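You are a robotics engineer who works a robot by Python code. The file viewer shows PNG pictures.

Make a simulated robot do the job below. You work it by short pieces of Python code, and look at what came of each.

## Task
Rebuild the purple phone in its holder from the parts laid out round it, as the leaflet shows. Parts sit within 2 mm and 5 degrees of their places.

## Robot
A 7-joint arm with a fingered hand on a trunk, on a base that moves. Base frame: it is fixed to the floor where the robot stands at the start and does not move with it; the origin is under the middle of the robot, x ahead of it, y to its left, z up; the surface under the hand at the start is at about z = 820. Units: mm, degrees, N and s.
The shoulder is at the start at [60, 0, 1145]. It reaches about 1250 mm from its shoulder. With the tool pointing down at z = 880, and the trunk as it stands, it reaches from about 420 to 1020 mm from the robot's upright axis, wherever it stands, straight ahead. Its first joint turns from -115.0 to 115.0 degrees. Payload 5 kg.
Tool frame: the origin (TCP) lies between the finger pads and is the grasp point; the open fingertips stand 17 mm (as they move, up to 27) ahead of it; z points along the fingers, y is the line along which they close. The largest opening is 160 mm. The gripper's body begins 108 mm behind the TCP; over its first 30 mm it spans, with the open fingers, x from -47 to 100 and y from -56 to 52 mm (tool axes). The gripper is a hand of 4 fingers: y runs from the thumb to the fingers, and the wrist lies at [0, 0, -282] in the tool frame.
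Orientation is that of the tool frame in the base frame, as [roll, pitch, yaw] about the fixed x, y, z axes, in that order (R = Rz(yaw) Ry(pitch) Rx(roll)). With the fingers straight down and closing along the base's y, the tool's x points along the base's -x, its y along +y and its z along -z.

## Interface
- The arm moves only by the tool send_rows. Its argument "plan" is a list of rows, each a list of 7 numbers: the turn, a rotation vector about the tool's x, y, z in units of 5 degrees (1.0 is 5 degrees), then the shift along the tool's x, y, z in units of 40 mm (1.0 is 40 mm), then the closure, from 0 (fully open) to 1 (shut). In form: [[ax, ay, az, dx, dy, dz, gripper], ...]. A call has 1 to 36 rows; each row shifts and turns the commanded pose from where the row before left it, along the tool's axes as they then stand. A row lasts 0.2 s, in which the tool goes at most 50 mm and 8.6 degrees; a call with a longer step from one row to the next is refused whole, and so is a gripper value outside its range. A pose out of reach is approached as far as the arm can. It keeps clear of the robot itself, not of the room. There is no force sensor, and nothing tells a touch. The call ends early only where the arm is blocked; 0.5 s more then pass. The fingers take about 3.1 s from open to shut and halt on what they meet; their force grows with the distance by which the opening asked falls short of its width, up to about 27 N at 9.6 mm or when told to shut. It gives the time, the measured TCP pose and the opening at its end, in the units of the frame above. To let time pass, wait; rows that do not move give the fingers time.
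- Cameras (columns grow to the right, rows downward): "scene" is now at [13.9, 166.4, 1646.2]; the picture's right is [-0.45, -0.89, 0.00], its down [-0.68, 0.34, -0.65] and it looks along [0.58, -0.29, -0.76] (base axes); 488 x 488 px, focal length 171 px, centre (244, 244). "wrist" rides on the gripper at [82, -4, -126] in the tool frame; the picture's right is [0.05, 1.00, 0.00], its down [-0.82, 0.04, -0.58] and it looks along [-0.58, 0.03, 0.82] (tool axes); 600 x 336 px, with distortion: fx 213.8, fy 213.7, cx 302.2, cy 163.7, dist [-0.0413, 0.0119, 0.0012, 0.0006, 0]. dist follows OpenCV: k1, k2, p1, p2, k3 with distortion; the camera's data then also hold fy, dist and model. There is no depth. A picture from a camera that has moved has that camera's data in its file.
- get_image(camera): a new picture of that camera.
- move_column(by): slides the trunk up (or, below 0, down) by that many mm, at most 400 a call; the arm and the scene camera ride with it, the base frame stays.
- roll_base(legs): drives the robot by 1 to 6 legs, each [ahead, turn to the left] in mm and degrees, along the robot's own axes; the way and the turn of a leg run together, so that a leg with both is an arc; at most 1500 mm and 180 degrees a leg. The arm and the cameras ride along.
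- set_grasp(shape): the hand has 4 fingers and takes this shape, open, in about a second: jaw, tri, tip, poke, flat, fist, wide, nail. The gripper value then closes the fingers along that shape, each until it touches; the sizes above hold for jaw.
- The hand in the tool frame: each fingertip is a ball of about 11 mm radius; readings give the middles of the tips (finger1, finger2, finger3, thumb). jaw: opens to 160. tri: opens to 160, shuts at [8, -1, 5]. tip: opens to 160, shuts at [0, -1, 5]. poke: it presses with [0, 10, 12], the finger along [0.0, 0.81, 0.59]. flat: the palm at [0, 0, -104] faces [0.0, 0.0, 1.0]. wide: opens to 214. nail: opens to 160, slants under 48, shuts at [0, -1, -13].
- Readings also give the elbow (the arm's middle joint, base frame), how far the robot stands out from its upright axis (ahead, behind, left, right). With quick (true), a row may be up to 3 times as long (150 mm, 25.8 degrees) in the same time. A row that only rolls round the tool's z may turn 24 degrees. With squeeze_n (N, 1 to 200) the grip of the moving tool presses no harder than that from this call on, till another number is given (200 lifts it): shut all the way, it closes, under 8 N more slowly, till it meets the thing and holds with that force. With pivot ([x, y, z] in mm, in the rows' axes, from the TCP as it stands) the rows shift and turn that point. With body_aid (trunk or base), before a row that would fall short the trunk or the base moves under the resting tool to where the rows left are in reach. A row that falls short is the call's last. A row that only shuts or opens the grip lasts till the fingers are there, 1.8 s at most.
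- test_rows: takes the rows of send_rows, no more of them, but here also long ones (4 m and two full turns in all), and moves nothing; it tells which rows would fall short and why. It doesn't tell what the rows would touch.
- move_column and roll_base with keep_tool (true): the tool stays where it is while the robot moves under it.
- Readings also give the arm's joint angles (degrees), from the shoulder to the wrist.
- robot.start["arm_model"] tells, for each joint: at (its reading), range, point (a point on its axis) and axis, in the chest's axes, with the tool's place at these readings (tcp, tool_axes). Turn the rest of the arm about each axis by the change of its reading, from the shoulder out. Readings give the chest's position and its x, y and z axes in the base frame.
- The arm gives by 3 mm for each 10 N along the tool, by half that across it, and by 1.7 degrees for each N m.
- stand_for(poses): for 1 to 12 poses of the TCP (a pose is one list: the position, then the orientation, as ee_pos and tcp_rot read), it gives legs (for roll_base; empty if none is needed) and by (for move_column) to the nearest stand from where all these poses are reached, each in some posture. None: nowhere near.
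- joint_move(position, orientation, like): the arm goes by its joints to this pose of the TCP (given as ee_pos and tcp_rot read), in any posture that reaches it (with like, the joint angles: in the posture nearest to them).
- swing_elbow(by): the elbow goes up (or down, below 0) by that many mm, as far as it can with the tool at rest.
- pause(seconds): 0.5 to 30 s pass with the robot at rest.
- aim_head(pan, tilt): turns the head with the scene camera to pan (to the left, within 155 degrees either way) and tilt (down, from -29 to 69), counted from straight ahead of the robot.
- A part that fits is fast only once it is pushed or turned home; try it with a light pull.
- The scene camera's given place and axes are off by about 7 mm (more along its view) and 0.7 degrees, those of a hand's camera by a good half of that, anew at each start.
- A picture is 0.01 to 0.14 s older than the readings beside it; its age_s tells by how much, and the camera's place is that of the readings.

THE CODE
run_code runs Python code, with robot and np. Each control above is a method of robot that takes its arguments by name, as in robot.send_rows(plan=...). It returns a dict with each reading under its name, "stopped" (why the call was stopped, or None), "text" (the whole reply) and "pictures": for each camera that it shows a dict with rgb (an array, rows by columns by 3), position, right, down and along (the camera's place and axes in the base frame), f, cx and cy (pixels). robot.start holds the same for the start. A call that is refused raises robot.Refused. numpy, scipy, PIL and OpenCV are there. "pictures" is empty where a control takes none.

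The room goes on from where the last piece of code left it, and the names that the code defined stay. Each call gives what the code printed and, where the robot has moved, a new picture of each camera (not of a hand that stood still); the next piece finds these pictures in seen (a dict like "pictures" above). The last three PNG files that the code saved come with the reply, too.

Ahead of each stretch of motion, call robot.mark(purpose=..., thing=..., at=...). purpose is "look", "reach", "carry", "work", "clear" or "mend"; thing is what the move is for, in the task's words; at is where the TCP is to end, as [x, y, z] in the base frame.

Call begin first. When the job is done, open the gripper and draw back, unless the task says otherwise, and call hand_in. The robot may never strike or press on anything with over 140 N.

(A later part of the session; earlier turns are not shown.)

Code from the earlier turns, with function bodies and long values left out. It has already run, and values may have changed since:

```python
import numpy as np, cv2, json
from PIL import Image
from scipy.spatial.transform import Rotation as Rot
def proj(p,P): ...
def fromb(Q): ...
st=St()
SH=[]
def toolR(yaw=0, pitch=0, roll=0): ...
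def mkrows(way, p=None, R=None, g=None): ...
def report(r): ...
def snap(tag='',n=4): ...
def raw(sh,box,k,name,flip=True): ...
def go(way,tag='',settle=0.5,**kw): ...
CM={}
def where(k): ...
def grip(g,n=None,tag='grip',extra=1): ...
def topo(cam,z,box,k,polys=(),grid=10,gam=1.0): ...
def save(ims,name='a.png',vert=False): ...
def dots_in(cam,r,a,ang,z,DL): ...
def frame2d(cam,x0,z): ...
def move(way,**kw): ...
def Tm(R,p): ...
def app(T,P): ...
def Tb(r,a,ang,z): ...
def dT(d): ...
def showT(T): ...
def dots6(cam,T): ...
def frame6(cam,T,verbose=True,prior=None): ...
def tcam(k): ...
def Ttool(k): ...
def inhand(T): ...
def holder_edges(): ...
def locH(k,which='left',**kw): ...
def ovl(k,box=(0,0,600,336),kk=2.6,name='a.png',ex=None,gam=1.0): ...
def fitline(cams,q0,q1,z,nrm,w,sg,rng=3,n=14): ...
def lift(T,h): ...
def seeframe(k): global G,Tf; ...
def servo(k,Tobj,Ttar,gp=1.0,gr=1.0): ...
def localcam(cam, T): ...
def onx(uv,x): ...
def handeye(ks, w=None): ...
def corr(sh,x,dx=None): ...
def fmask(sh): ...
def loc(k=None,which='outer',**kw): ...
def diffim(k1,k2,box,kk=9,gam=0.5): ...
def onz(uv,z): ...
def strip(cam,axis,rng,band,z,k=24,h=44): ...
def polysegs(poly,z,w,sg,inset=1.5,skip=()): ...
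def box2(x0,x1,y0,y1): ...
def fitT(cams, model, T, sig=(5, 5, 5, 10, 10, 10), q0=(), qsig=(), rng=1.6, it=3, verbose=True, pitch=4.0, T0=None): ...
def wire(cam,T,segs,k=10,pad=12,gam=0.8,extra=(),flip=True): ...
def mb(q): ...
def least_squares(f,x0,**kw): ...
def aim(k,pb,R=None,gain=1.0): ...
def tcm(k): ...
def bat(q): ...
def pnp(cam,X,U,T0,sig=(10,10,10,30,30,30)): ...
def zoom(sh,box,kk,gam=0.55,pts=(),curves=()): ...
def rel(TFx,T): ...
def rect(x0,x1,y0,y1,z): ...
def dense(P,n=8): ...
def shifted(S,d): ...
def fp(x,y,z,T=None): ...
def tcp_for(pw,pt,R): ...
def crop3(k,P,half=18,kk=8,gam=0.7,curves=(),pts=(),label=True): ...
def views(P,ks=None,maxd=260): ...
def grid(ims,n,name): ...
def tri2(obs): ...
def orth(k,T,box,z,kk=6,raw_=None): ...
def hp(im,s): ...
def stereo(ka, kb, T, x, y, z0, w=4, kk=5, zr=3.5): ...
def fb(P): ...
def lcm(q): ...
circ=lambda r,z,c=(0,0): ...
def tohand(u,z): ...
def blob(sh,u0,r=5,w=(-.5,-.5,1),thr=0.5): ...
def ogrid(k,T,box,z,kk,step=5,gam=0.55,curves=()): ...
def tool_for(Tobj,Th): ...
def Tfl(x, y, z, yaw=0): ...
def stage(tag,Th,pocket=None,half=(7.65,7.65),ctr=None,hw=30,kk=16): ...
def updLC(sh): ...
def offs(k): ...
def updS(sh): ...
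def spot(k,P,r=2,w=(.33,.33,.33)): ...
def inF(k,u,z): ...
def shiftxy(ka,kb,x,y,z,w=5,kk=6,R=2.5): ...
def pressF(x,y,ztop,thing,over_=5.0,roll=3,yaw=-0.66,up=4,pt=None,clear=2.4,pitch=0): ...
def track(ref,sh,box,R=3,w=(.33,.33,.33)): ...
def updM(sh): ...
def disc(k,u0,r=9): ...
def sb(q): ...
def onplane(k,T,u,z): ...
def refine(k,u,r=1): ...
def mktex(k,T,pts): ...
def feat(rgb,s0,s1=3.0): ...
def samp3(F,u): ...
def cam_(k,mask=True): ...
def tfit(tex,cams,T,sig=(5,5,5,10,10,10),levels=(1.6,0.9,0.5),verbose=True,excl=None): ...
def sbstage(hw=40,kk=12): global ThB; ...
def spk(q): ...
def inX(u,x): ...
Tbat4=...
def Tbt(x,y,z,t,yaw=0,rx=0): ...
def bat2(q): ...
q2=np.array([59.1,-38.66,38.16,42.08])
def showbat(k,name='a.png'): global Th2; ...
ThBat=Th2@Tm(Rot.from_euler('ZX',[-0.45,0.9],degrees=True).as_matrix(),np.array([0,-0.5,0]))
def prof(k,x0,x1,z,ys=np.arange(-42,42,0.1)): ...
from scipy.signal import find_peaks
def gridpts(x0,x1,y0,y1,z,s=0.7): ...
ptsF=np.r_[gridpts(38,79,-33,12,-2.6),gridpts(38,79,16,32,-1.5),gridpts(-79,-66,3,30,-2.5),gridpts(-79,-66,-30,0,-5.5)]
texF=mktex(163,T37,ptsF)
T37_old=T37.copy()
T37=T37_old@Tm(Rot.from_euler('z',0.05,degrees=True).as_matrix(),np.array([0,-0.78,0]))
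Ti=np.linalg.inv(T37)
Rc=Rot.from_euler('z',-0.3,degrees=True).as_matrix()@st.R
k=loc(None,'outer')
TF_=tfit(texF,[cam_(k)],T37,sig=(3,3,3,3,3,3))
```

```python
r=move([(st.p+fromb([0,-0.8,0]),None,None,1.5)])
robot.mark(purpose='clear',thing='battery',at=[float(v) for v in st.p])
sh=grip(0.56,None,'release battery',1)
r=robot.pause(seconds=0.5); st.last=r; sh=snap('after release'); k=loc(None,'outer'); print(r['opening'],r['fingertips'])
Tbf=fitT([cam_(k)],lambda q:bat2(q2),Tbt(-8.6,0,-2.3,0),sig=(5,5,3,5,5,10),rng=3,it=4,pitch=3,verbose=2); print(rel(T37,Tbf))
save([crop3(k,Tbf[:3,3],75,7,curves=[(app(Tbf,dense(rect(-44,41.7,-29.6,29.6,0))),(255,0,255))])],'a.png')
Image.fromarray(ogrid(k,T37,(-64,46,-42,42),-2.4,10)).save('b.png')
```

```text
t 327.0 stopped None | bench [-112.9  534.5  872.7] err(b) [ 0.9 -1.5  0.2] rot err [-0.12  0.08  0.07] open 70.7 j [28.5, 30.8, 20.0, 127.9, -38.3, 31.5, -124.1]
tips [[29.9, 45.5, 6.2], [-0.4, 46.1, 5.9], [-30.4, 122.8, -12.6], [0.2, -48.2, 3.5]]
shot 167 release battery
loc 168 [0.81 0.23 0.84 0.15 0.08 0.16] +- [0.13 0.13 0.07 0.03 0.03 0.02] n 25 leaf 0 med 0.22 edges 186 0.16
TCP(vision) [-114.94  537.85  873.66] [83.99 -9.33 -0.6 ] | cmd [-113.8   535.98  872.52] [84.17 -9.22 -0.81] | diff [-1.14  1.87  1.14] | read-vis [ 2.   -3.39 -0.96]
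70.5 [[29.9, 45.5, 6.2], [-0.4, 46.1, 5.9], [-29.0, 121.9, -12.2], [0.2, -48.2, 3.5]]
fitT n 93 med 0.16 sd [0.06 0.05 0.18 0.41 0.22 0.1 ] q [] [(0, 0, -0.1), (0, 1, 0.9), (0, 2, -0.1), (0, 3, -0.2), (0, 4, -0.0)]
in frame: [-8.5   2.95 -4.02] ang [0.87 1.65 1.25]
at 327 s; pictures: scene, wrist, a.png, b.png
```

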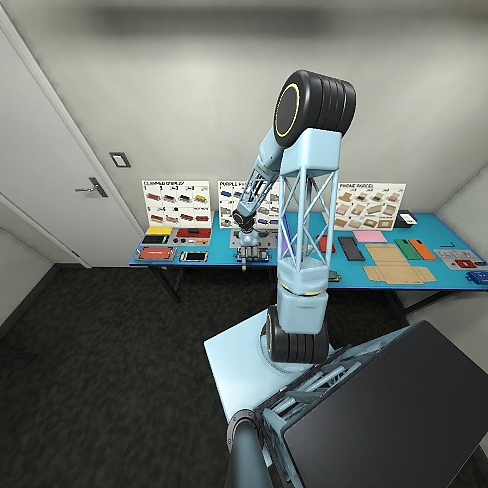

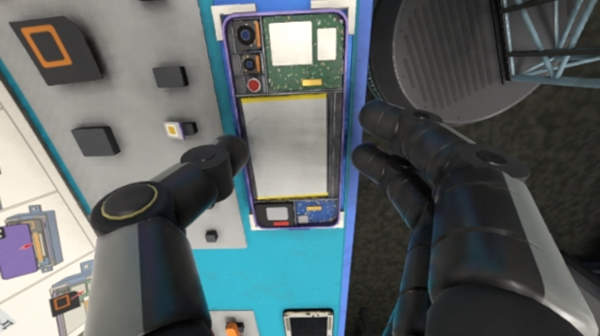

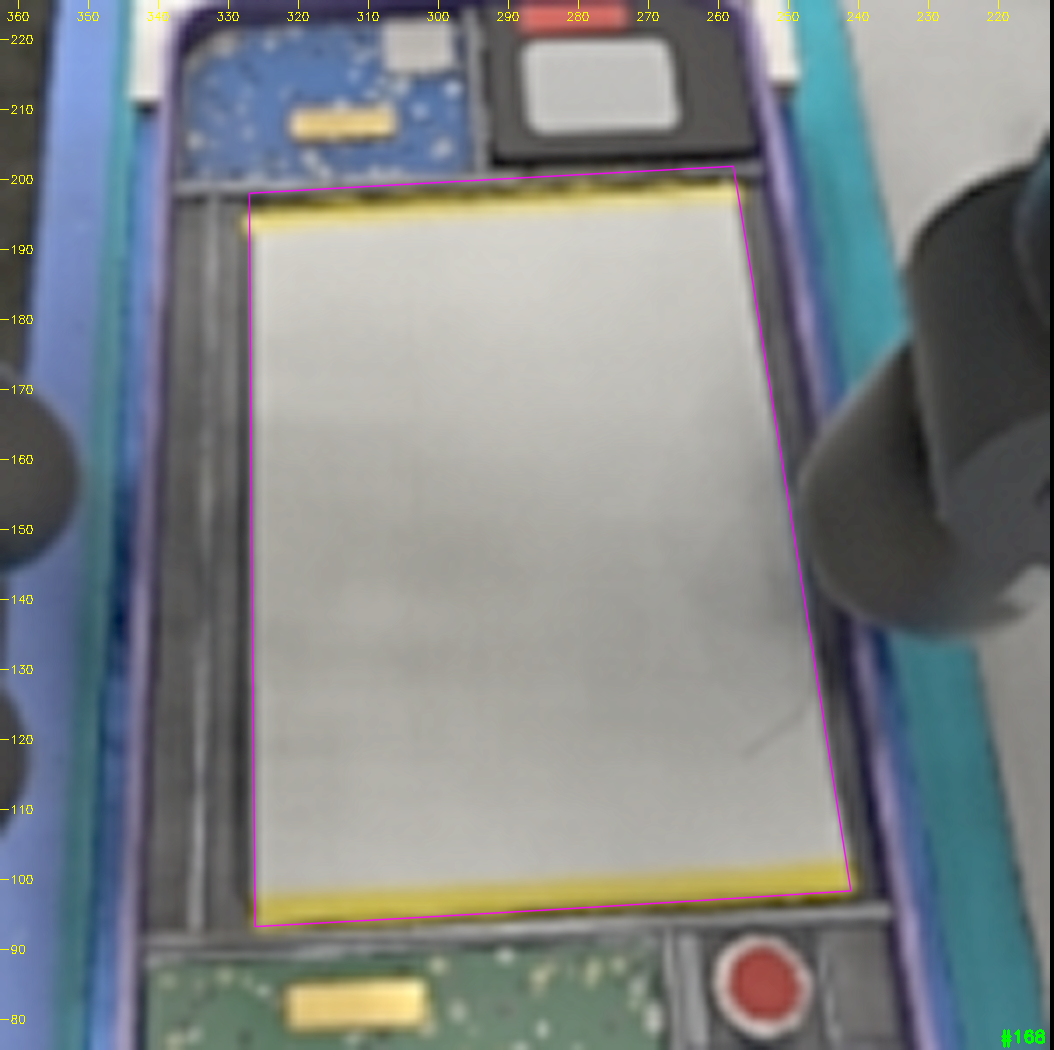

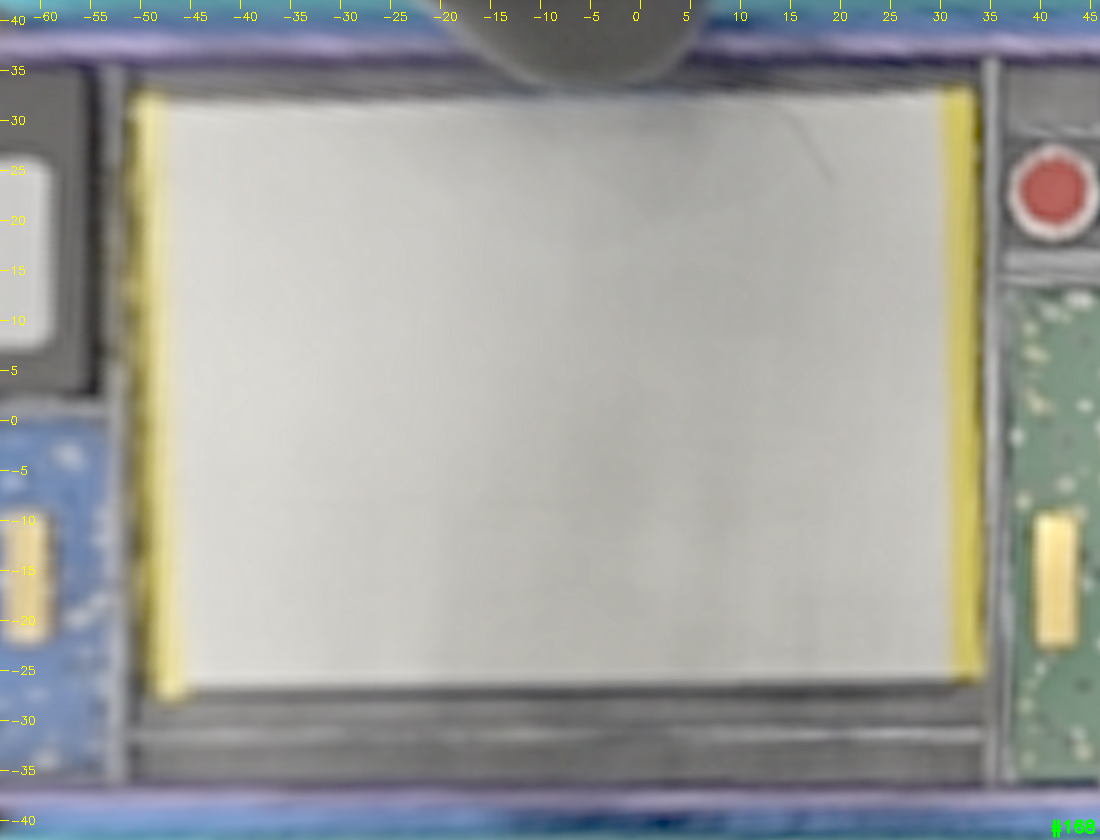

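```python
def bat3(q): return bat2(q)[1:]
Tbf=fitT([cam_(168)],lambda q:bat3(q2),Tbf,sig=(5,5,3,5,5,10),rng=2,it=3,pitch=3,verbose=2); print(rel(T37,Tbf))
for k,T in ((157,Tbat4),(158,Tbat4)):
    print(showT(fitT([cam_(k)],lambda q:bat3(q2),T,sig=(5,5,3,5,5,10),rng=2,it=3,pitch=3,verbose=2)))
# rib positions along x
def profx(k,y0,y1,z,xs=np.arange(-62,44,0.1)):
    o=[]
    for y in np.linspace(y0,y1,8):
        u=proj(CM[k],app(T37,np.c_[xs,np.full(len(xs),y),np.full(len(xs),z)])).astype(np.float32)
        o.append(cv2.remap(SH[k]['rgb'],u[None,:,0],u[None,:,1],cv2.INTER_CUBIC)[0].astype(float))
    return xs,np.mean(o,0)
save([ogrid(168,T37,(-62,-40,-42,42),-4.2,10,step=2),ogrid(156,T37_old,(-62,-40,-42,42),-4.2,10,step=2),ogrid(168,T37,(22,44,-42,42),-3.4,10,step=2),ogrid(156,T37_old,(22,44,-42,42),-3.4,10,step=2),ogrid(37,T37_old,(22,44,-42,42),-3.4,10,step=2)],'a.png')
```

```text
fitT n 76 med 0.09 sd [0.06 0.05 0.18 0.44 0.22 0.11] q [] [(0, 0, 0.0), (0, 1, -0.1), (0, 2, -0.5), (0, 3, -0.0)]
in frame: [-7.83  2.98 -3.59] ang [0.8  2.55 1.45]
fitT n 82 med 0.11 sd [0.1  0.05 0.16 0.3  0.13 0.11] q [] [(0, 0, 0.0), (0, 1, -0.0), (0, 2, -0.0), (0, 3, -0.1)]
pos [-239.55  721.34  832.52] yaw 4.04 tiltY -9.98 tiltX -1.18
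fitT n 82 med 0.14 sd [0.09 0.04 0.13 0.28 0.11 0.1 ] q [] [(0, 0, 0.0), (0, 1, -0.1), (0, 2, -0.1), (0, 3, -0.0)]
pos [-240.02  721.1   832.33] yaw 4.25 tiltY -9.76 tiltX -1.10
at 327 s; pictures: a.png
```

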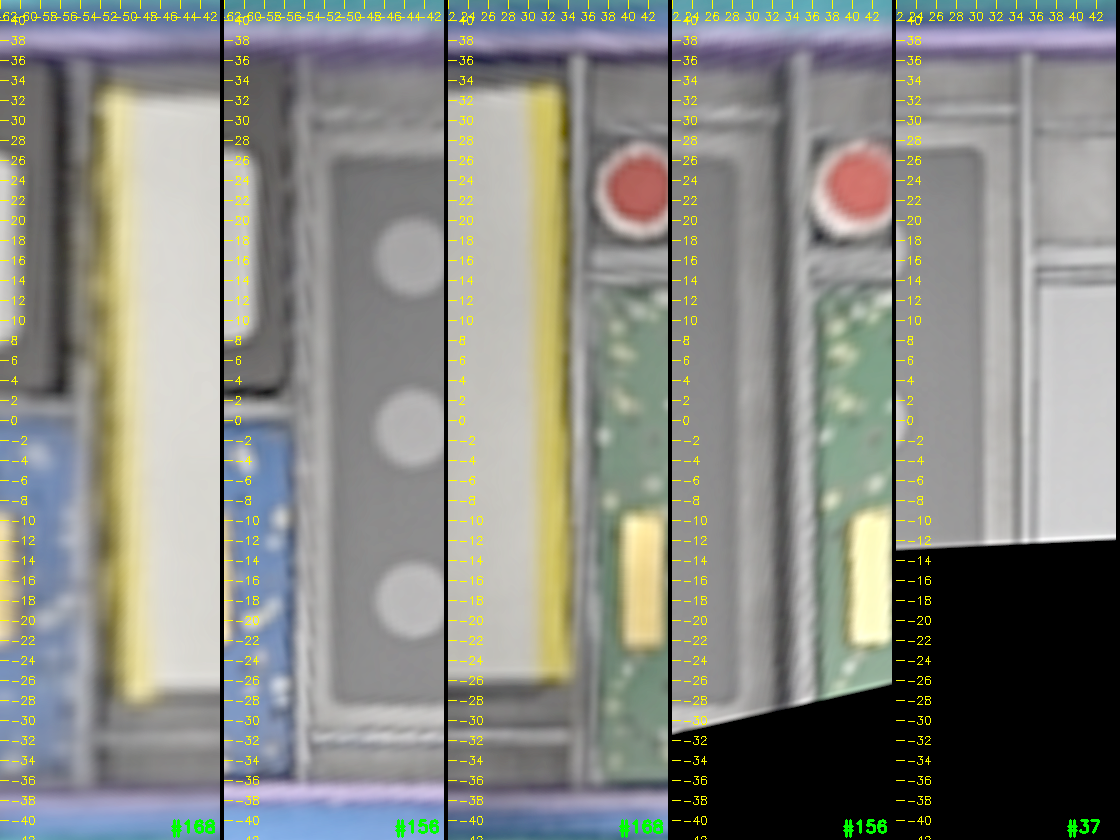

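```python
k=168; off=offs(k); Rv=Ttool(k)[:3,:3]
Rp=toolR(86,-3,0); Rcmd=Rp@Rv.T@SH[k]['cR']
ptT=[0,-48.5,16.8]
pa=tcp_for(fp(-7,12,1.5),ptT,Rp)+off; pb=tcp_for(fp(-7,12,-3.9),ptT,Rp)+off; pcd=tcp_for(fp(-7.9,7.0,-4.6),ptT,Rp)+off
robot.mark(purpose='mend',thing='battery',at=[float(v) for v in pcd])
sh=go([(st.p+fromb([0,0,2.5]),None,None,3),(pa,Rcmd,None,8),(pb,None,None,2),(pcd,None,None,1.3)],'drag battery',settle=0.6)
k=loc(None,'outer'); print('tips',app(Ti@Ttool(k),np.array(st.last['fingertips'])).round(1).tolist())
Tbf=fitT([cam_(k)],lambda q:bat3(q2),Tbt(-8.4,0.5,-3,0),sig=(5,5,3,5,5,10),rng=3,it=4,pitch=3,verbose=2); print(rel(T37,Tbf))
Image.fromarray(ogrid(k,T37,(-64,46,-42,42),-2.8,10)).save('b.png')
```

```text
t 331.0 stopped None | bench [-119.2  502.7  871. ] err(b) [1.7 2.1 3.8] rot err [ 1.45 -0.18  0.28] open 71.5 j [32.9, 28.3, 22.6, 134.2, -37.1, 22.9, -127.5]
shot 169 drag battery
loc 169 [0.7  1.26 1.25 0.16 0.09 0.12] +- [0.13 0.18 0.14 0.03 0.03 0.02] n 12 leaf 0 med 0.3 edges 183 0.14
TCP(vision) [-122.14  505.28  871.57] [85.88 -2.8  -1.52] | cmd [-120.95  500.61  867.24] [86.18 -2.89 -0.23] | diff [-1.19  4.67  4.33] | read-vis [ 2.91 -2.57 -0.57]
tips [[15.7, -85.6, 9.7], [-14.5, -84.4, 8.4], [-50.7, -161.8, 26.3], [-7.8, 10.0, 12.4]]
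fitT n 67 med 0.1 sd [0.1  0.07 0.25 0.4  0.25 0.1 ] q [] [(0, 0, -0.0), (0, 1, 0.0), (0, 2, -0.0), (0, 3, 0.0)]
in frame: [-8.45  3.12 -3.04] ang [0.99 1.38 1.27]
at 331 s; pictures: scene, wrist, b.png
```

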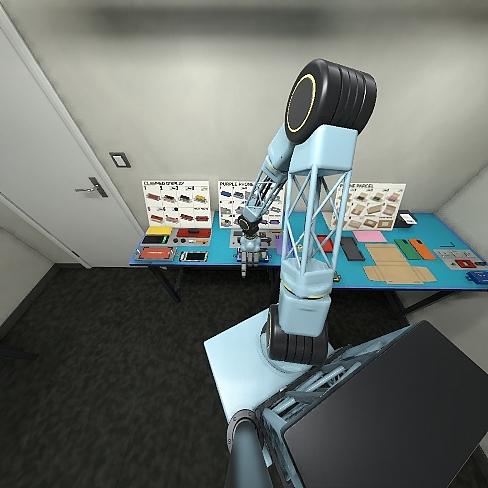

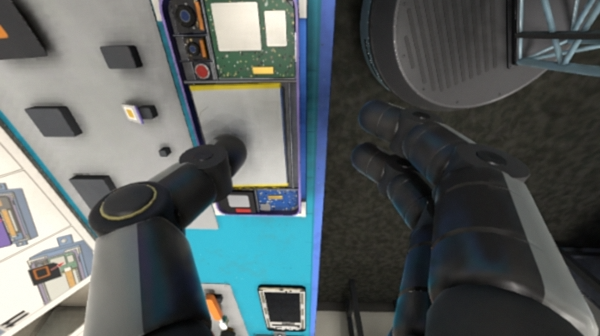

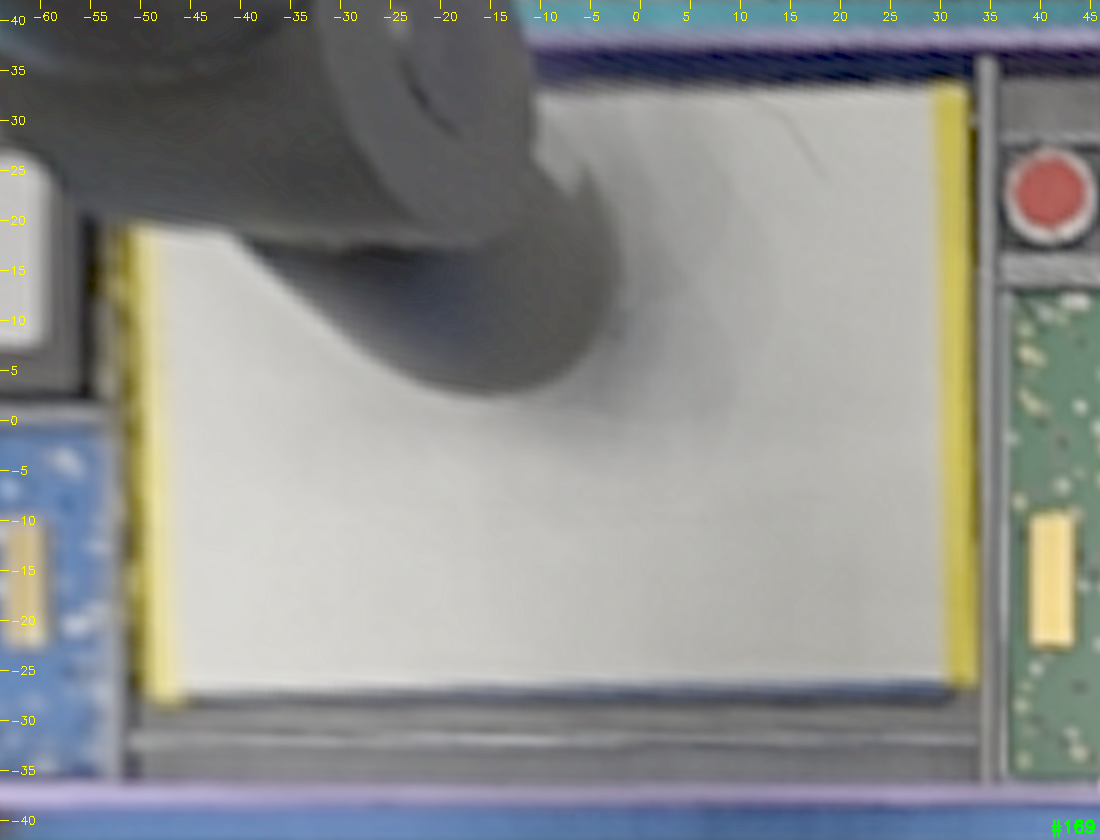

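```python
sh=go([(st.p+fromb([0,-1,1.2]),None,None,1.5),(st.p+fromb([0,-4.5,1.5]),None,None,1.3)],'drag battery 2',settle=0.6)
k=loc(None,'outer'); print('tips',app(Ti@Ttool(k),np.array(st.last['fingertips'])).round(1).tolist())
Tbf=fitT([cam_(k)],lambda q:bat3(q2),Tbt(-8.4,1.5,-3,0),sig=(5,5,3,5,5,10),rng=3,it=4,pitch=3,verbose=2); print(rel(T37,Tbf))
print('frame',rel(T37,tfit(texF,[cam_(k)],T37,sig=(3,3,3,3,3,3))))
Image.fromarray(ogrid(k,T37,(-64,46,-42,42),-2.8,10)).save('b.png')
```

```text
t 333.1 stopped None | bench [-120.3  494.9  872.6] err(b) [ 0.7 -1.2  3.9] rot err [ 0.37 -0.19 -0.02] open 70.3 j [33.5, 28.3, 23.5, 134.5, -36.4, 23.7, -128.3]
shot 170 drag battery 2
loc 170 [ 0.65 -0.49 -0.22  0.17  0.12  0.11] +- [0.14 0.2  0.16 0.04 0.04 0.03] n 11 leaf 0 med 0.33 edges 175 0.14
TCP(vision) [-122.96  497.63  871.1 ] [86.2  -2.95 -0.48] | cmd [-120.95  496.11  868.74] [86.18 -2.89 -0.23] | diff [-2.    1.52  2.36] | read-vis [ 2.68 -2.7   1.5 ]
tips [[15.2, -93.2, 10.1], [-15.0, -92.2, 8.8], [-50.9, -169.5, 28.0], [-9.4, 1.6, 11.8]]
fitT n 66 med 0.09 sd [0.12 0.09 0.3  0.44 0.31 0.11] q [] [(0, 0, -0.0), (0, 1, -0.0), (0, 2, -0.0), (0, 3, 0.0)]
in frame: [-8.49 -0.15 -3.82] ang [ 0.11  1.11 -1.36]
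tfit n [6351] ncc 0.819 sd [0.02 0.04 0.08 0.15 0.06 0.03]
frame in frame: [-0.52  0.28 -0.69] ang [ 0.11  0.39 -0.02]
at 333 s; pictures: scene, wrist, b.png
```

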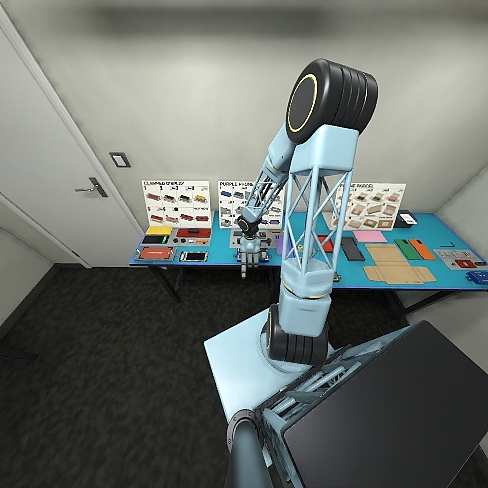

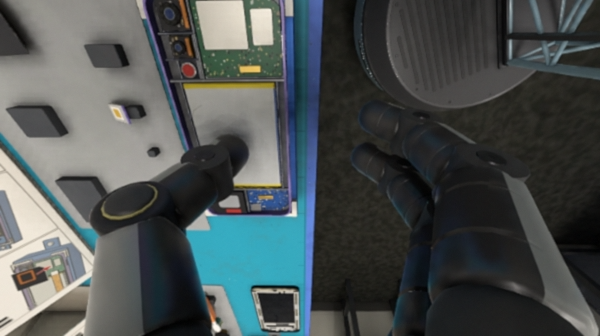

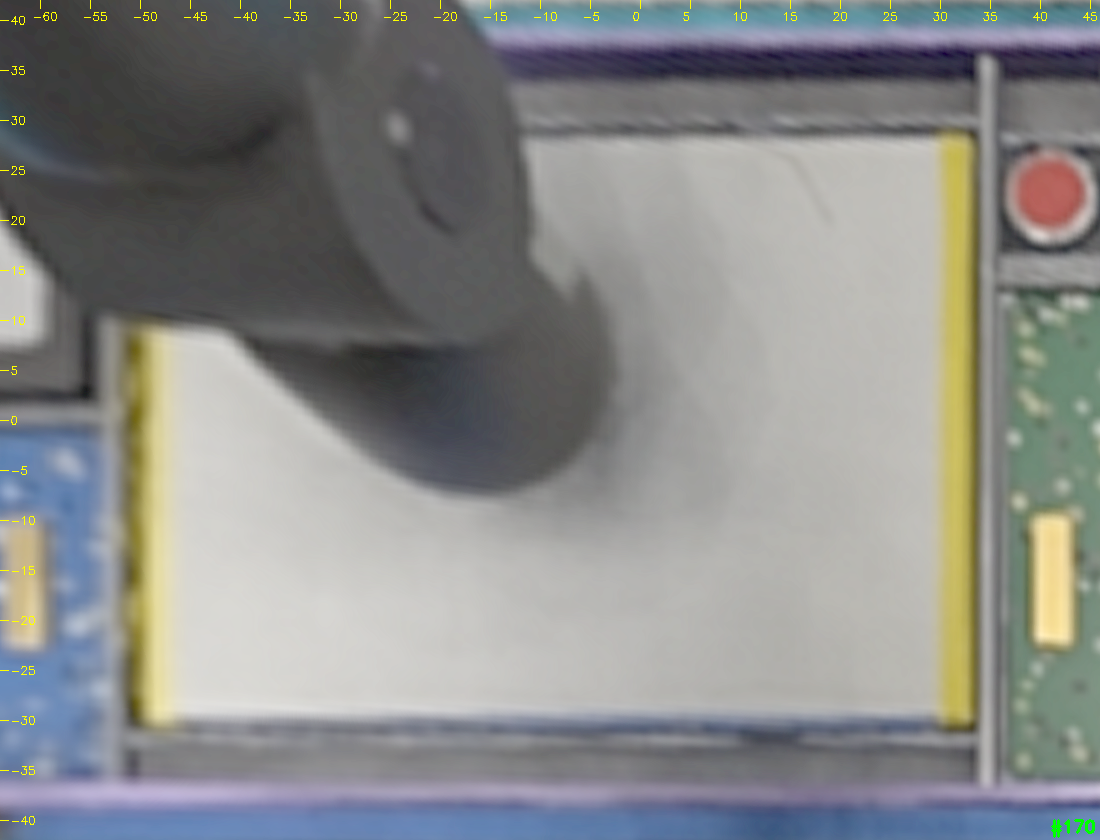

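```python
pb=st.p+fromb([0,0.5,-4.0])
robot.mark(purpose='work',thing='battery',at=[float(v) for v in pb])
sh=go([(pb,None,None,2)],'press battery',settle=0.6)
k=loc(None,'outer'); print('tips',app(Ti@Ttool(k),np.array(st.last['fingertips'])).round(1).tolist())
Tbf=fitT([cam_(k)],lambda q:bat3(q2),Tbt(-8.4,0,-3,0),sig=(5,5,3,5,5,10),rng=3,it=4,pitch=3,verbose=2); print(rel(T37,Tbf))
ks=[k for k in CM]
Pf=fromb([55,741,831]); V=views(Pf,ks,300); print([(k,d,c) for k,d,c in V])
```

```text
t 334.5 stopped None | bench [-120.7  496.4  869.2] err(b) [ 0.3 -0.2  4.5] rot err [ 1.06 -0.19  0.08] open 69.3 j [32.8, 28.2, 22.6, 134.8, -37.2, 22.6, -127.3]
shot 171 press battery
loc 171 [0.81 0.46 0.65 0.11 0.08 0.16] +- [0.13 0.18 0.16 0.04 0.03 0.02] n 11 leaf 0 med 0.38 edges 179 0.13
TCP(vision) [-122.74  499.15  870.35] [86.06 -2.79 -1.27] | cmd [-120.95  496.61  864.74] [86.18 -2.89 -0.23] | diff [-1.78  2.53  5.61] | read-vis [ 2.06 -2.74 -1.15]
tips [[15.3, -91.7, 8.6], [-14.9, -90.6, 7.4], [-50.9, -168.1, 25.6], [-9.6, 2.4, 11.1]]
fitT n 66 med 0.11 sd [0.12 0.09 0.29 0.45 0.31 0.11] q [] [(0, 0, 0.0), (0, 1, -0.0), (0, 2, 0.0), (0, 3, 0.0)]
in frame: [-8.44  0.35 -4.25] ang [ 0.18  1.56 -0.61]
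[(5, 246, [-28, 644, 1062]), (38, 157, [-105, 642, 961]), (39, 147, [-108, 642, 948]), (40, 145, [-106, 642, 948]), (41, 163, [-108, 642, 969]), (47, 153, [-112, 657, 966]), (48, 143, [-113, 657, 955]), (49, 141, [-113, 657, 954]), (50, 149, [-112, 658, 963]), (51, 149, [-112, 658, 963]), (52, 196, [-39, 631, 986]), (53, 182, [-43, 635, 972]), (54, 181, [-23, 635, 972]), (55, 174, [-123, 643, 971]), (56, 162, [-121, 644, 959]), (57, 163, [-121, 644, 960]), (58, 167, [-121, 644, 965]), (59, 167, [-121, 644, 965]), (60, 164, [-122, 642, 960]), (61, 164, [-122, 642, 960]), (62, 165, [-122, 643, 962]), (63, 165, [-122, 643, 962]), (64, 164, [-121, 642, 961]), (65, 151, [-115, 657, 963]), (66, 141, [-117, 658, 952]), (67, 140, [-116, 658, 952]), (69, 140, [-114, 658, 954]), (71, 148, [-109, 659, 962]), (72, 166, [-112, 645, 970]), (97, 172, [-168, 577, 944]), (99, 171, [-168, 577, 943]), (146, 220, [-5, 553, 966]), (147, 208, [-5, 553, 950]), (149, 226, [-4, 554, 973])]
at 335 s; pictures: scene, wrist
```

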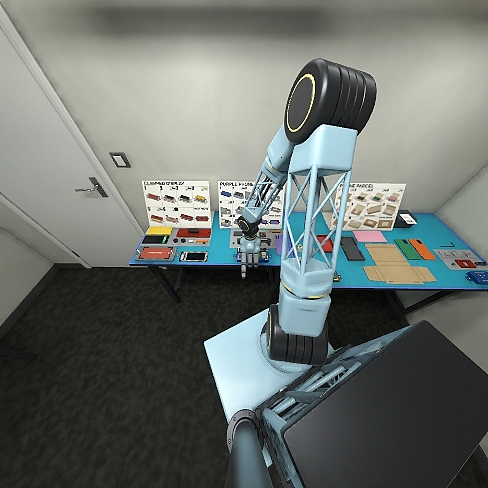

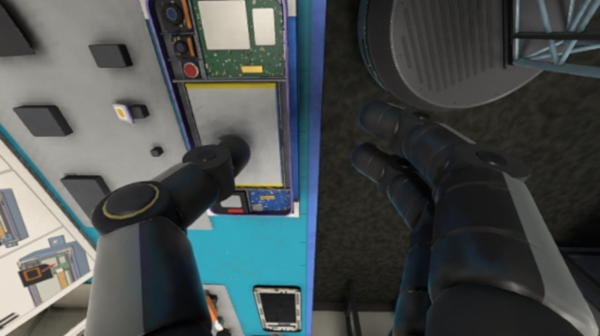

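```python
TI=Tb(0,0,0,0)
ims=[ogrid(k,TI,(-20,130,715,775),831.2,8,step=10,gam=0.7) for k in (5,53,54,147,149,146)]
save(ims[:3],'a.png',vert=True); save(ims[3:],'b.png',vert=True)
```

```text
at 335 s; pictures: a.png, b.png
```

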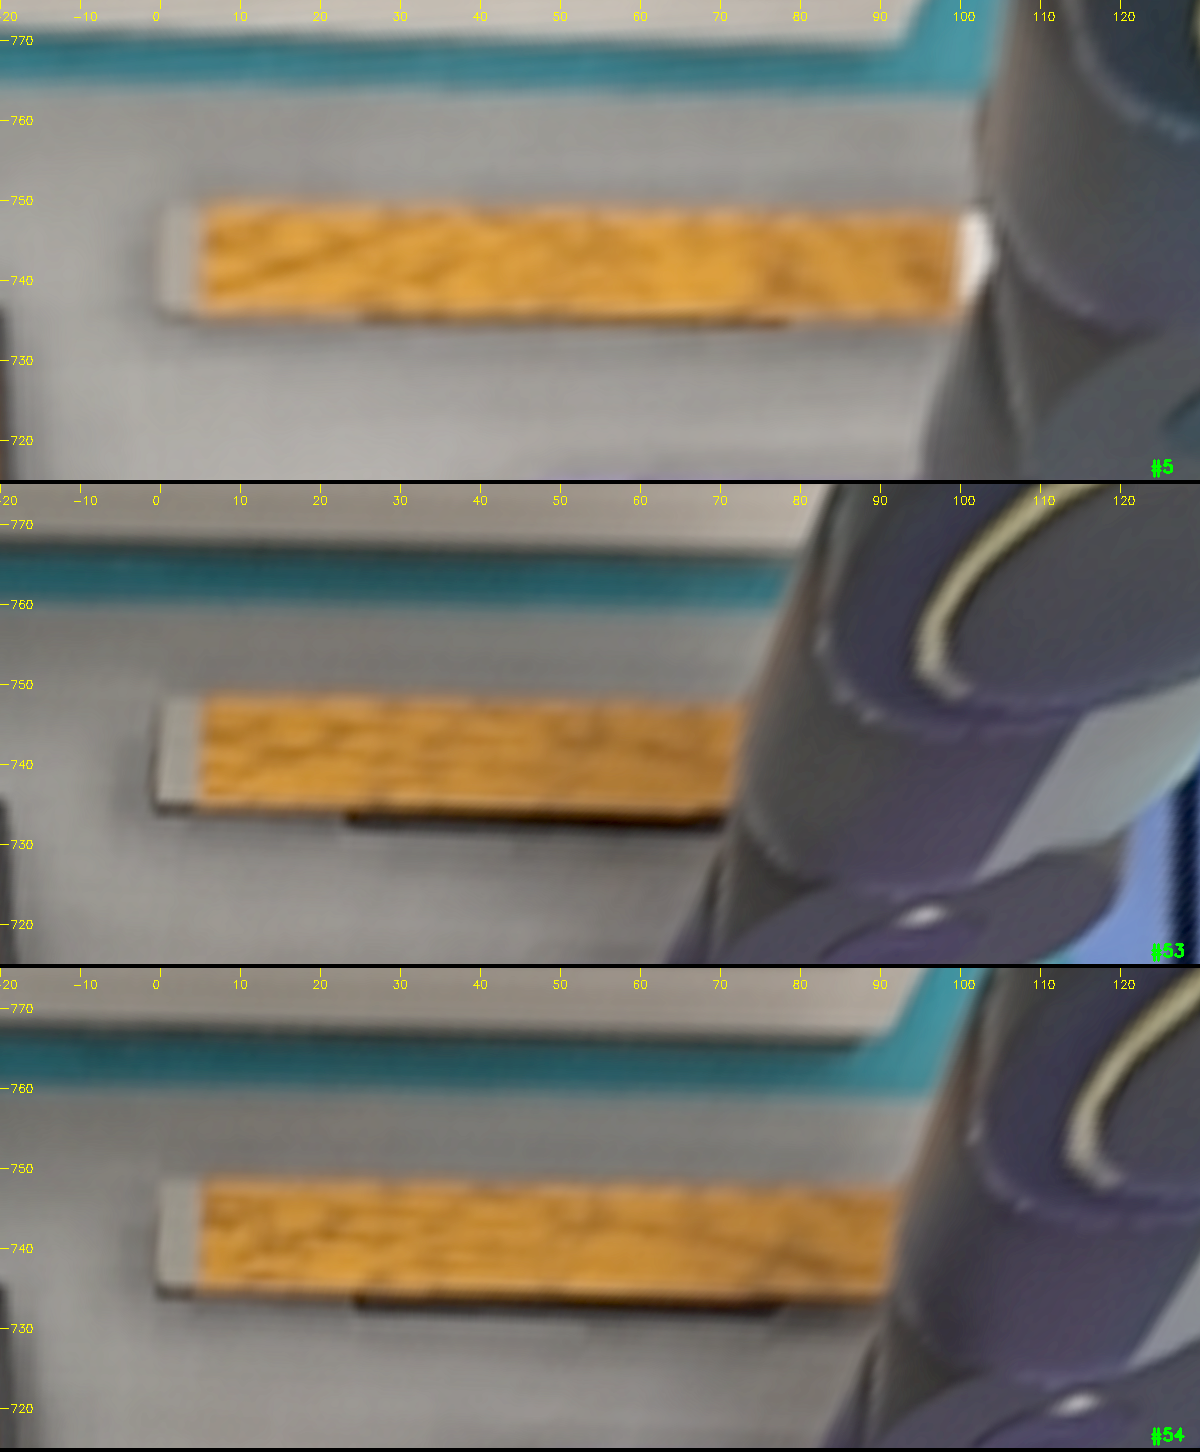

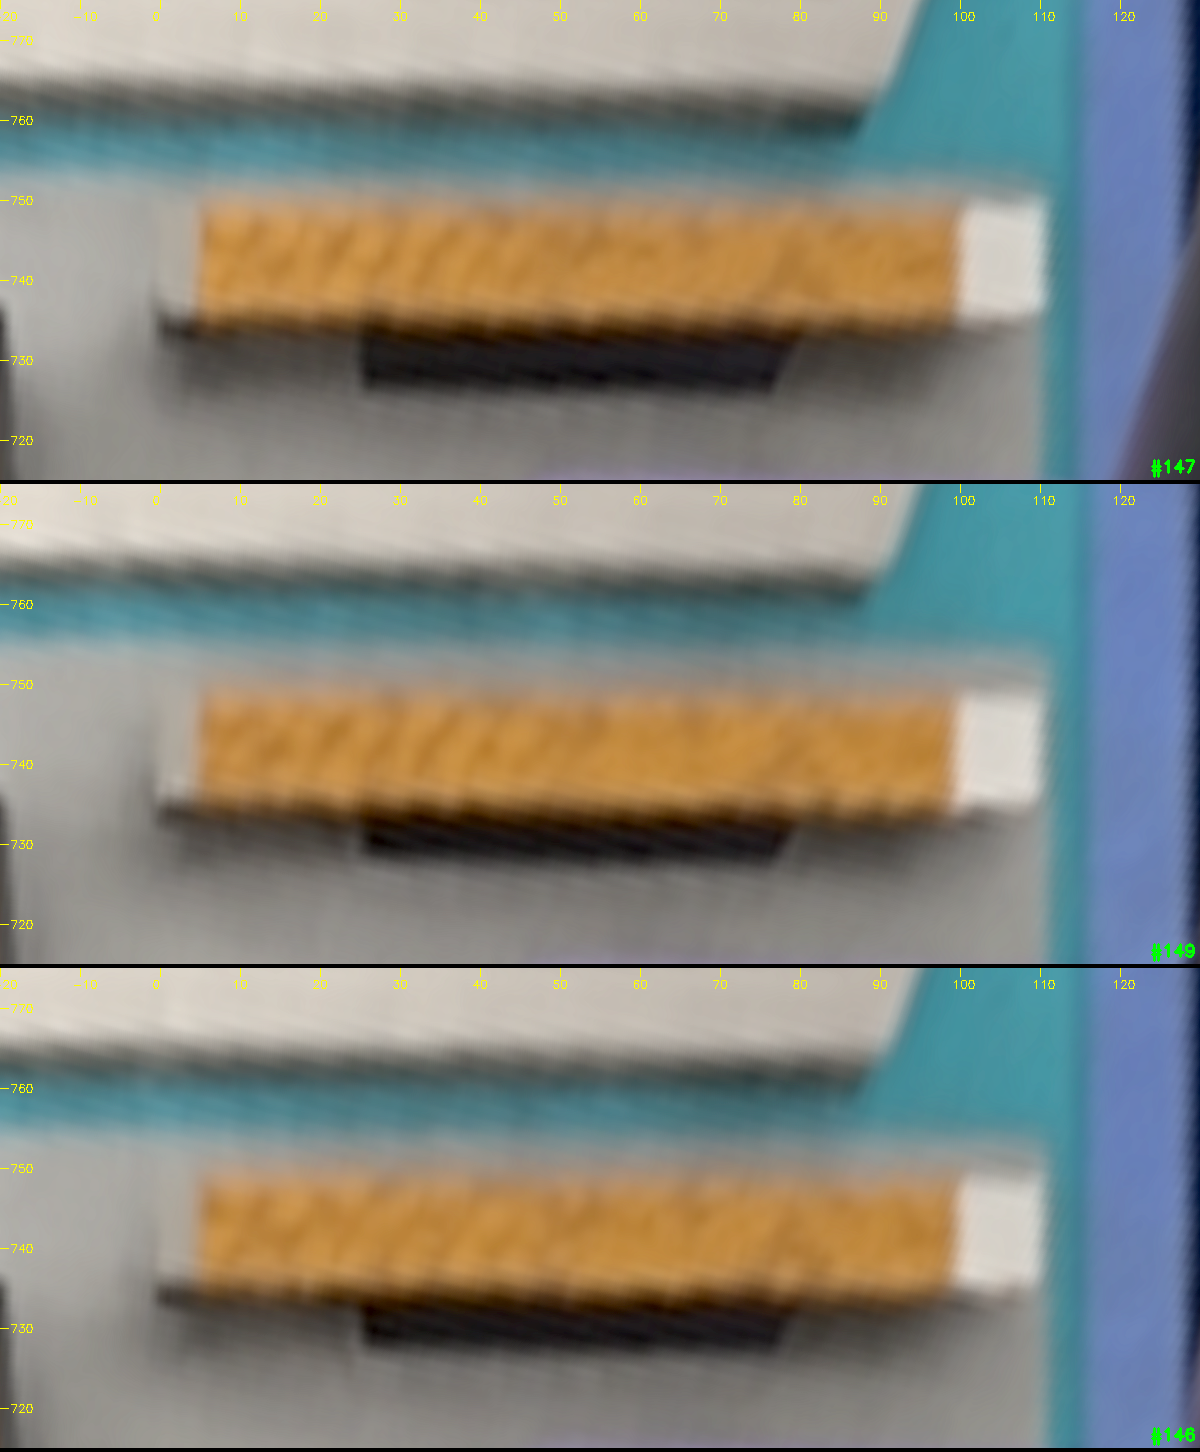

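```python
save([ogrid(k,TI,(-80,180,530,790),831.5,2.4,step=20,gam=0.7) for k in (5,147)],'a.png')
save([ogrid(k,TI,(-80,180,530,790),831.5,2.4,step=20,gam=0.7) for k in (6,134)],'b.png')
print(views(fromb([80,700,831.5]),list(CM),330))
```

```text
Traceback (most recent call last):
  File "code226", line 2, in <module>
    save([ogrid(k,TI,(-80,180,530,790),831.5,2.4,step=20,gam=0.7) for k in (6,134)],'b.png')
          ~~~~~^^^^^^^^^^^^^^^^^^^^^^^^^^^^^^^^^^^^^^^^^^^^^^^^^^
  File "code120", line 3, in ogrid
    im=orth(k,T,box,z,kk); im=sharp(im,kk*0.6,0.7); im=np.ascontiguousarray((255*(im/255.)**gam).astype(np.uint8)); x0,x1,y0,y1=box
  File "code110", line 3, in orth
    P=app(T,np.c_[XX.ravel(),YY.ravel(),np.full(XX.size,z)]); u=proj(CM[k],P).reshape(*XX.shape,2).astype(np.float32)
                                                                     ~~^^^
KeyError: 6
at 335 s; pictures: a.png
```

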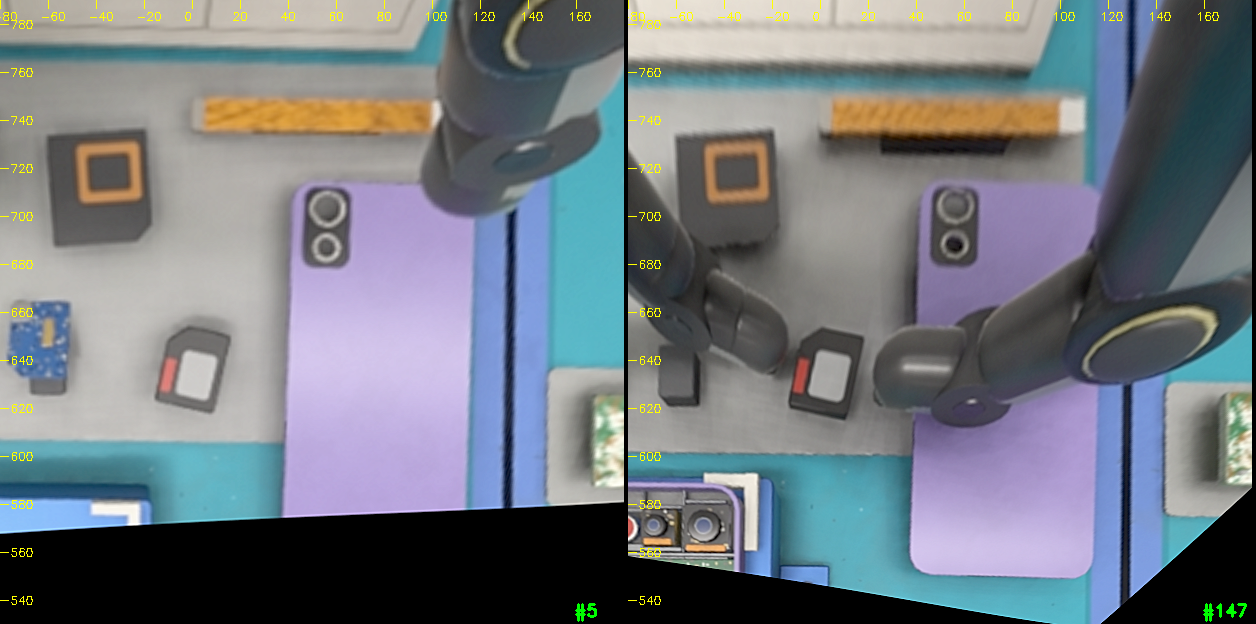

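```python
p2=fromb([-105,520,895])
robot.mark(purpose='clear',thing='battery',at=[float(v) for v in p2])
sh=go([(st.p+fromb([0,0,12]),None,None,5),(p2,toolR(85,0,2),None,10)],'lift off battery',settle=0)
robot.mark(purpose='reach',thing='orange flex cable',at=[float(v) for v in fromb([104.5,741.5,827.2])])
r=robot.set_grasp(shape='nail'); st.last=r; st.g=0.0; st.shape='nail'
report(r); sh=snap('nail open'); k=loc(None,'outer'); print(r['fingertips'])
Tbf=fitT([cam_(k)],lambda q:bat3(q2),Tbt(-8.4,0,-3,0),sig=(5,5,3,5,5,10),rng=3,it=4,pitch=3,verbose=2); print(rel(T37,Tbf))
print('frame',rel(T37,tfit(texF,[cam_(k)],T37,sig=(3,3,3,3,3,3))))
Image.fromarray(ogrid(k,T37,(-88,88,-44,44),-2.8,7)).save('a.png')
Rf=toolR(81,0,5)
way=[(fromb([0,605,895]),toolR(83,0,3),0.55,16),(fromb([106,700,875]),Rf,0.905,21),(fromb([106,738,852]),Rf,0.905,14),(fromb([106,739.5,843]),Rf,0.905,6)]
rows,_,_,_=mkrows(way); print(len(rows)); print(robot.test_rows(plan=rows)['text'][:400])
```

```text
t 336.4 stopped None | bench [-103.1  520.1  896.1] err(b) [1.9 0.1 1.1] rot err [ 0.   -0.21  0.19] open 70.7 j [44.4, 28.4, 31.0, 130.4, -28.2, 29.6, -139.3]
shot 172 lift off battery
t 337.3 stopped None | bench [-102.6  520.   897.1] err(b) [2.4 0.  2.1] rot err [ 0.   -0.21  0.19] open 159.7 j [44.5, 28.3, 31.1, 130.5, -28.1, 29.7, -139.4]
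loc 173 [ 1.92 -0.24  0.29  0.16  0.08  0.08] +- [0.14 0.16 0.09 0.03 0.03 0.02] n 18 leaf 0 med 0.22 edges 219 0.13
TCP(vision) [-105.34  522.06  897.99] [84.68  0.03  1.94] | cmd [-105.  520.  895.] [85. -0.  2.] | diff [-0.34  2.06  2.99] | read-vis [ 2.71 -2.01 -0.89]
[[30.3, 121.7, -12.3], [0.3, 89.8, 7.0], [-30.9, 125.1, -15.5], [0.3, -90.1, 5.1]]
fitT n 82 med 0.1 sd [0.12 0.05 0.23 0.36 0.19 0.1 ] q [] [(0, 0, 0.0), (0, 1, -0.0), (0, 2, -0.1), (0, 3, -0.1)]
in frame: [-9.06  0.49 -5.16] ang [ 0.15  1.57 -0.61]
tfit n [6750] ncc 0.908 sd [0.03 0.03 0.09 0.18 0.06 0.03]
frame in frame: [-0.4   0.91 -0.76] ang [ 0.    0.28 -0.09]
22
every row is in reach
fingertips at the last pose, as now bent (base frame): [[497.0, -380.0, 866.0], [539.0, -373.0, 844.0], [530.0, -329.0, 869.0], [685.0, -477.0, 831.0]]
at 337 s; pictures: scene, wrist, a.png
```

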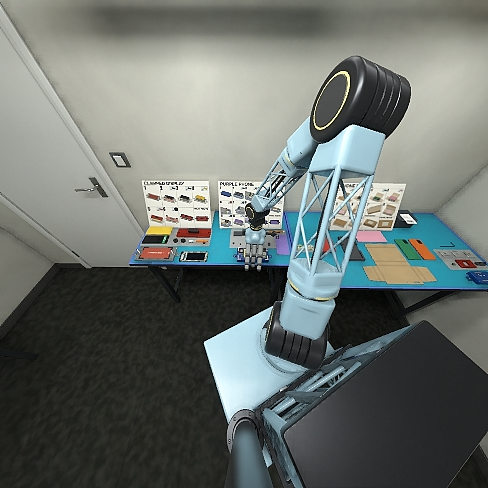

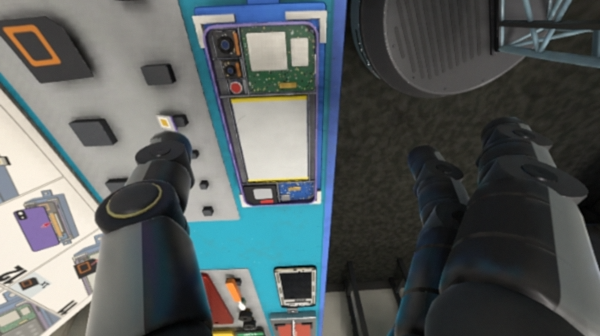

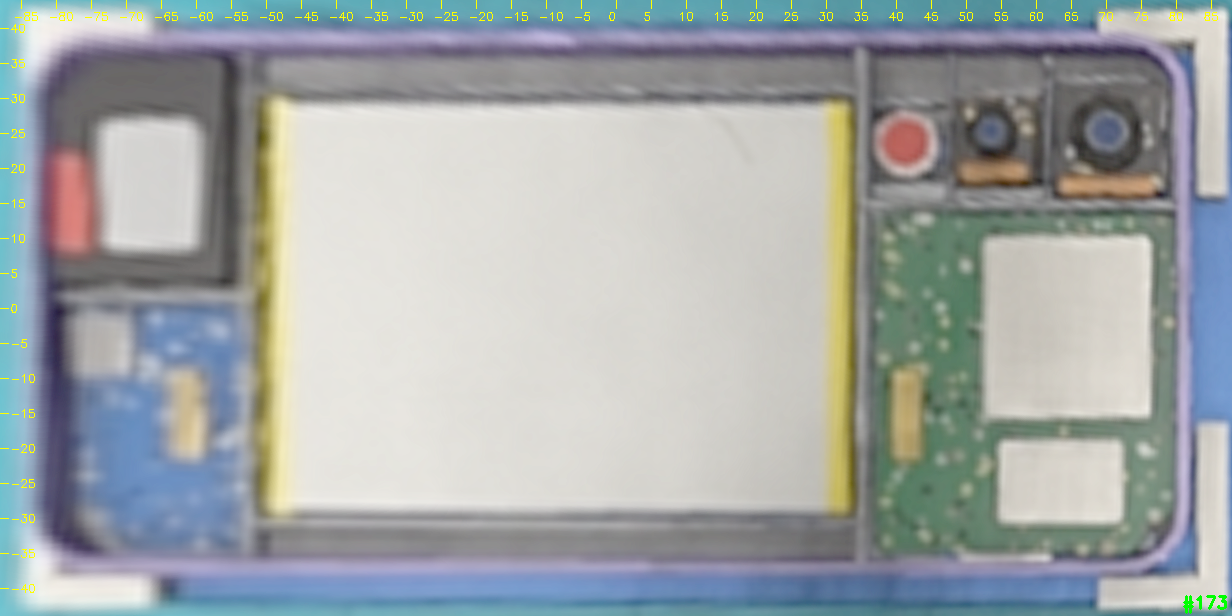

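```python
T37=T37_old.copy(); Ti=np.linalg.inv(T37)
sh=go(way,'hover flex',settle=0.6)
k=loc(None,'outer'); print(st.last['fingertips'],st.last['opening'])
raw(SH[k],(0,0,600,336),2,'b.png');
Image.fromarray(ogrid(k,TI,(-20,130,705,785),831.2,8,step=10,gam=0.7)).save('a.png')
```

```text
t 342.8 stopped None | bench [107.8 738.3 841.7] err(b) [ 1.8 -1.2 -1.3] rot err [ 0.   -0.22  0.18] open 15.6 j [56.8, 50.9, 27.9, 93.3, -29.0, 48.5, -160.4]
shot 174 hover flex
loc 174 [1.28 1.   0.44 0.14 0.1  0.06] +- [0.22 0.23 0.36 0.03 0.05 0.04] n 15 leaf 5 med 0.36 edges 75 0.08
TCP(vision) [105.22 739.81 842.61] [80.78  0.1   5.07] | cmd [106.  739.5 843. ] [81. -0.  5.] | diff [-0.78  0.31 -0.39] | read-vis [ 2.59 -1.54 -0.91]
[[29.4, 123.3, -13.1], [0.0, 17.8, -12.2], [-30.9, 125.1, -15.5], [-0.2, -21.3, -14.1]] 15.6
at 343 s; pictures: scene, wrist, b.png, a.png
```

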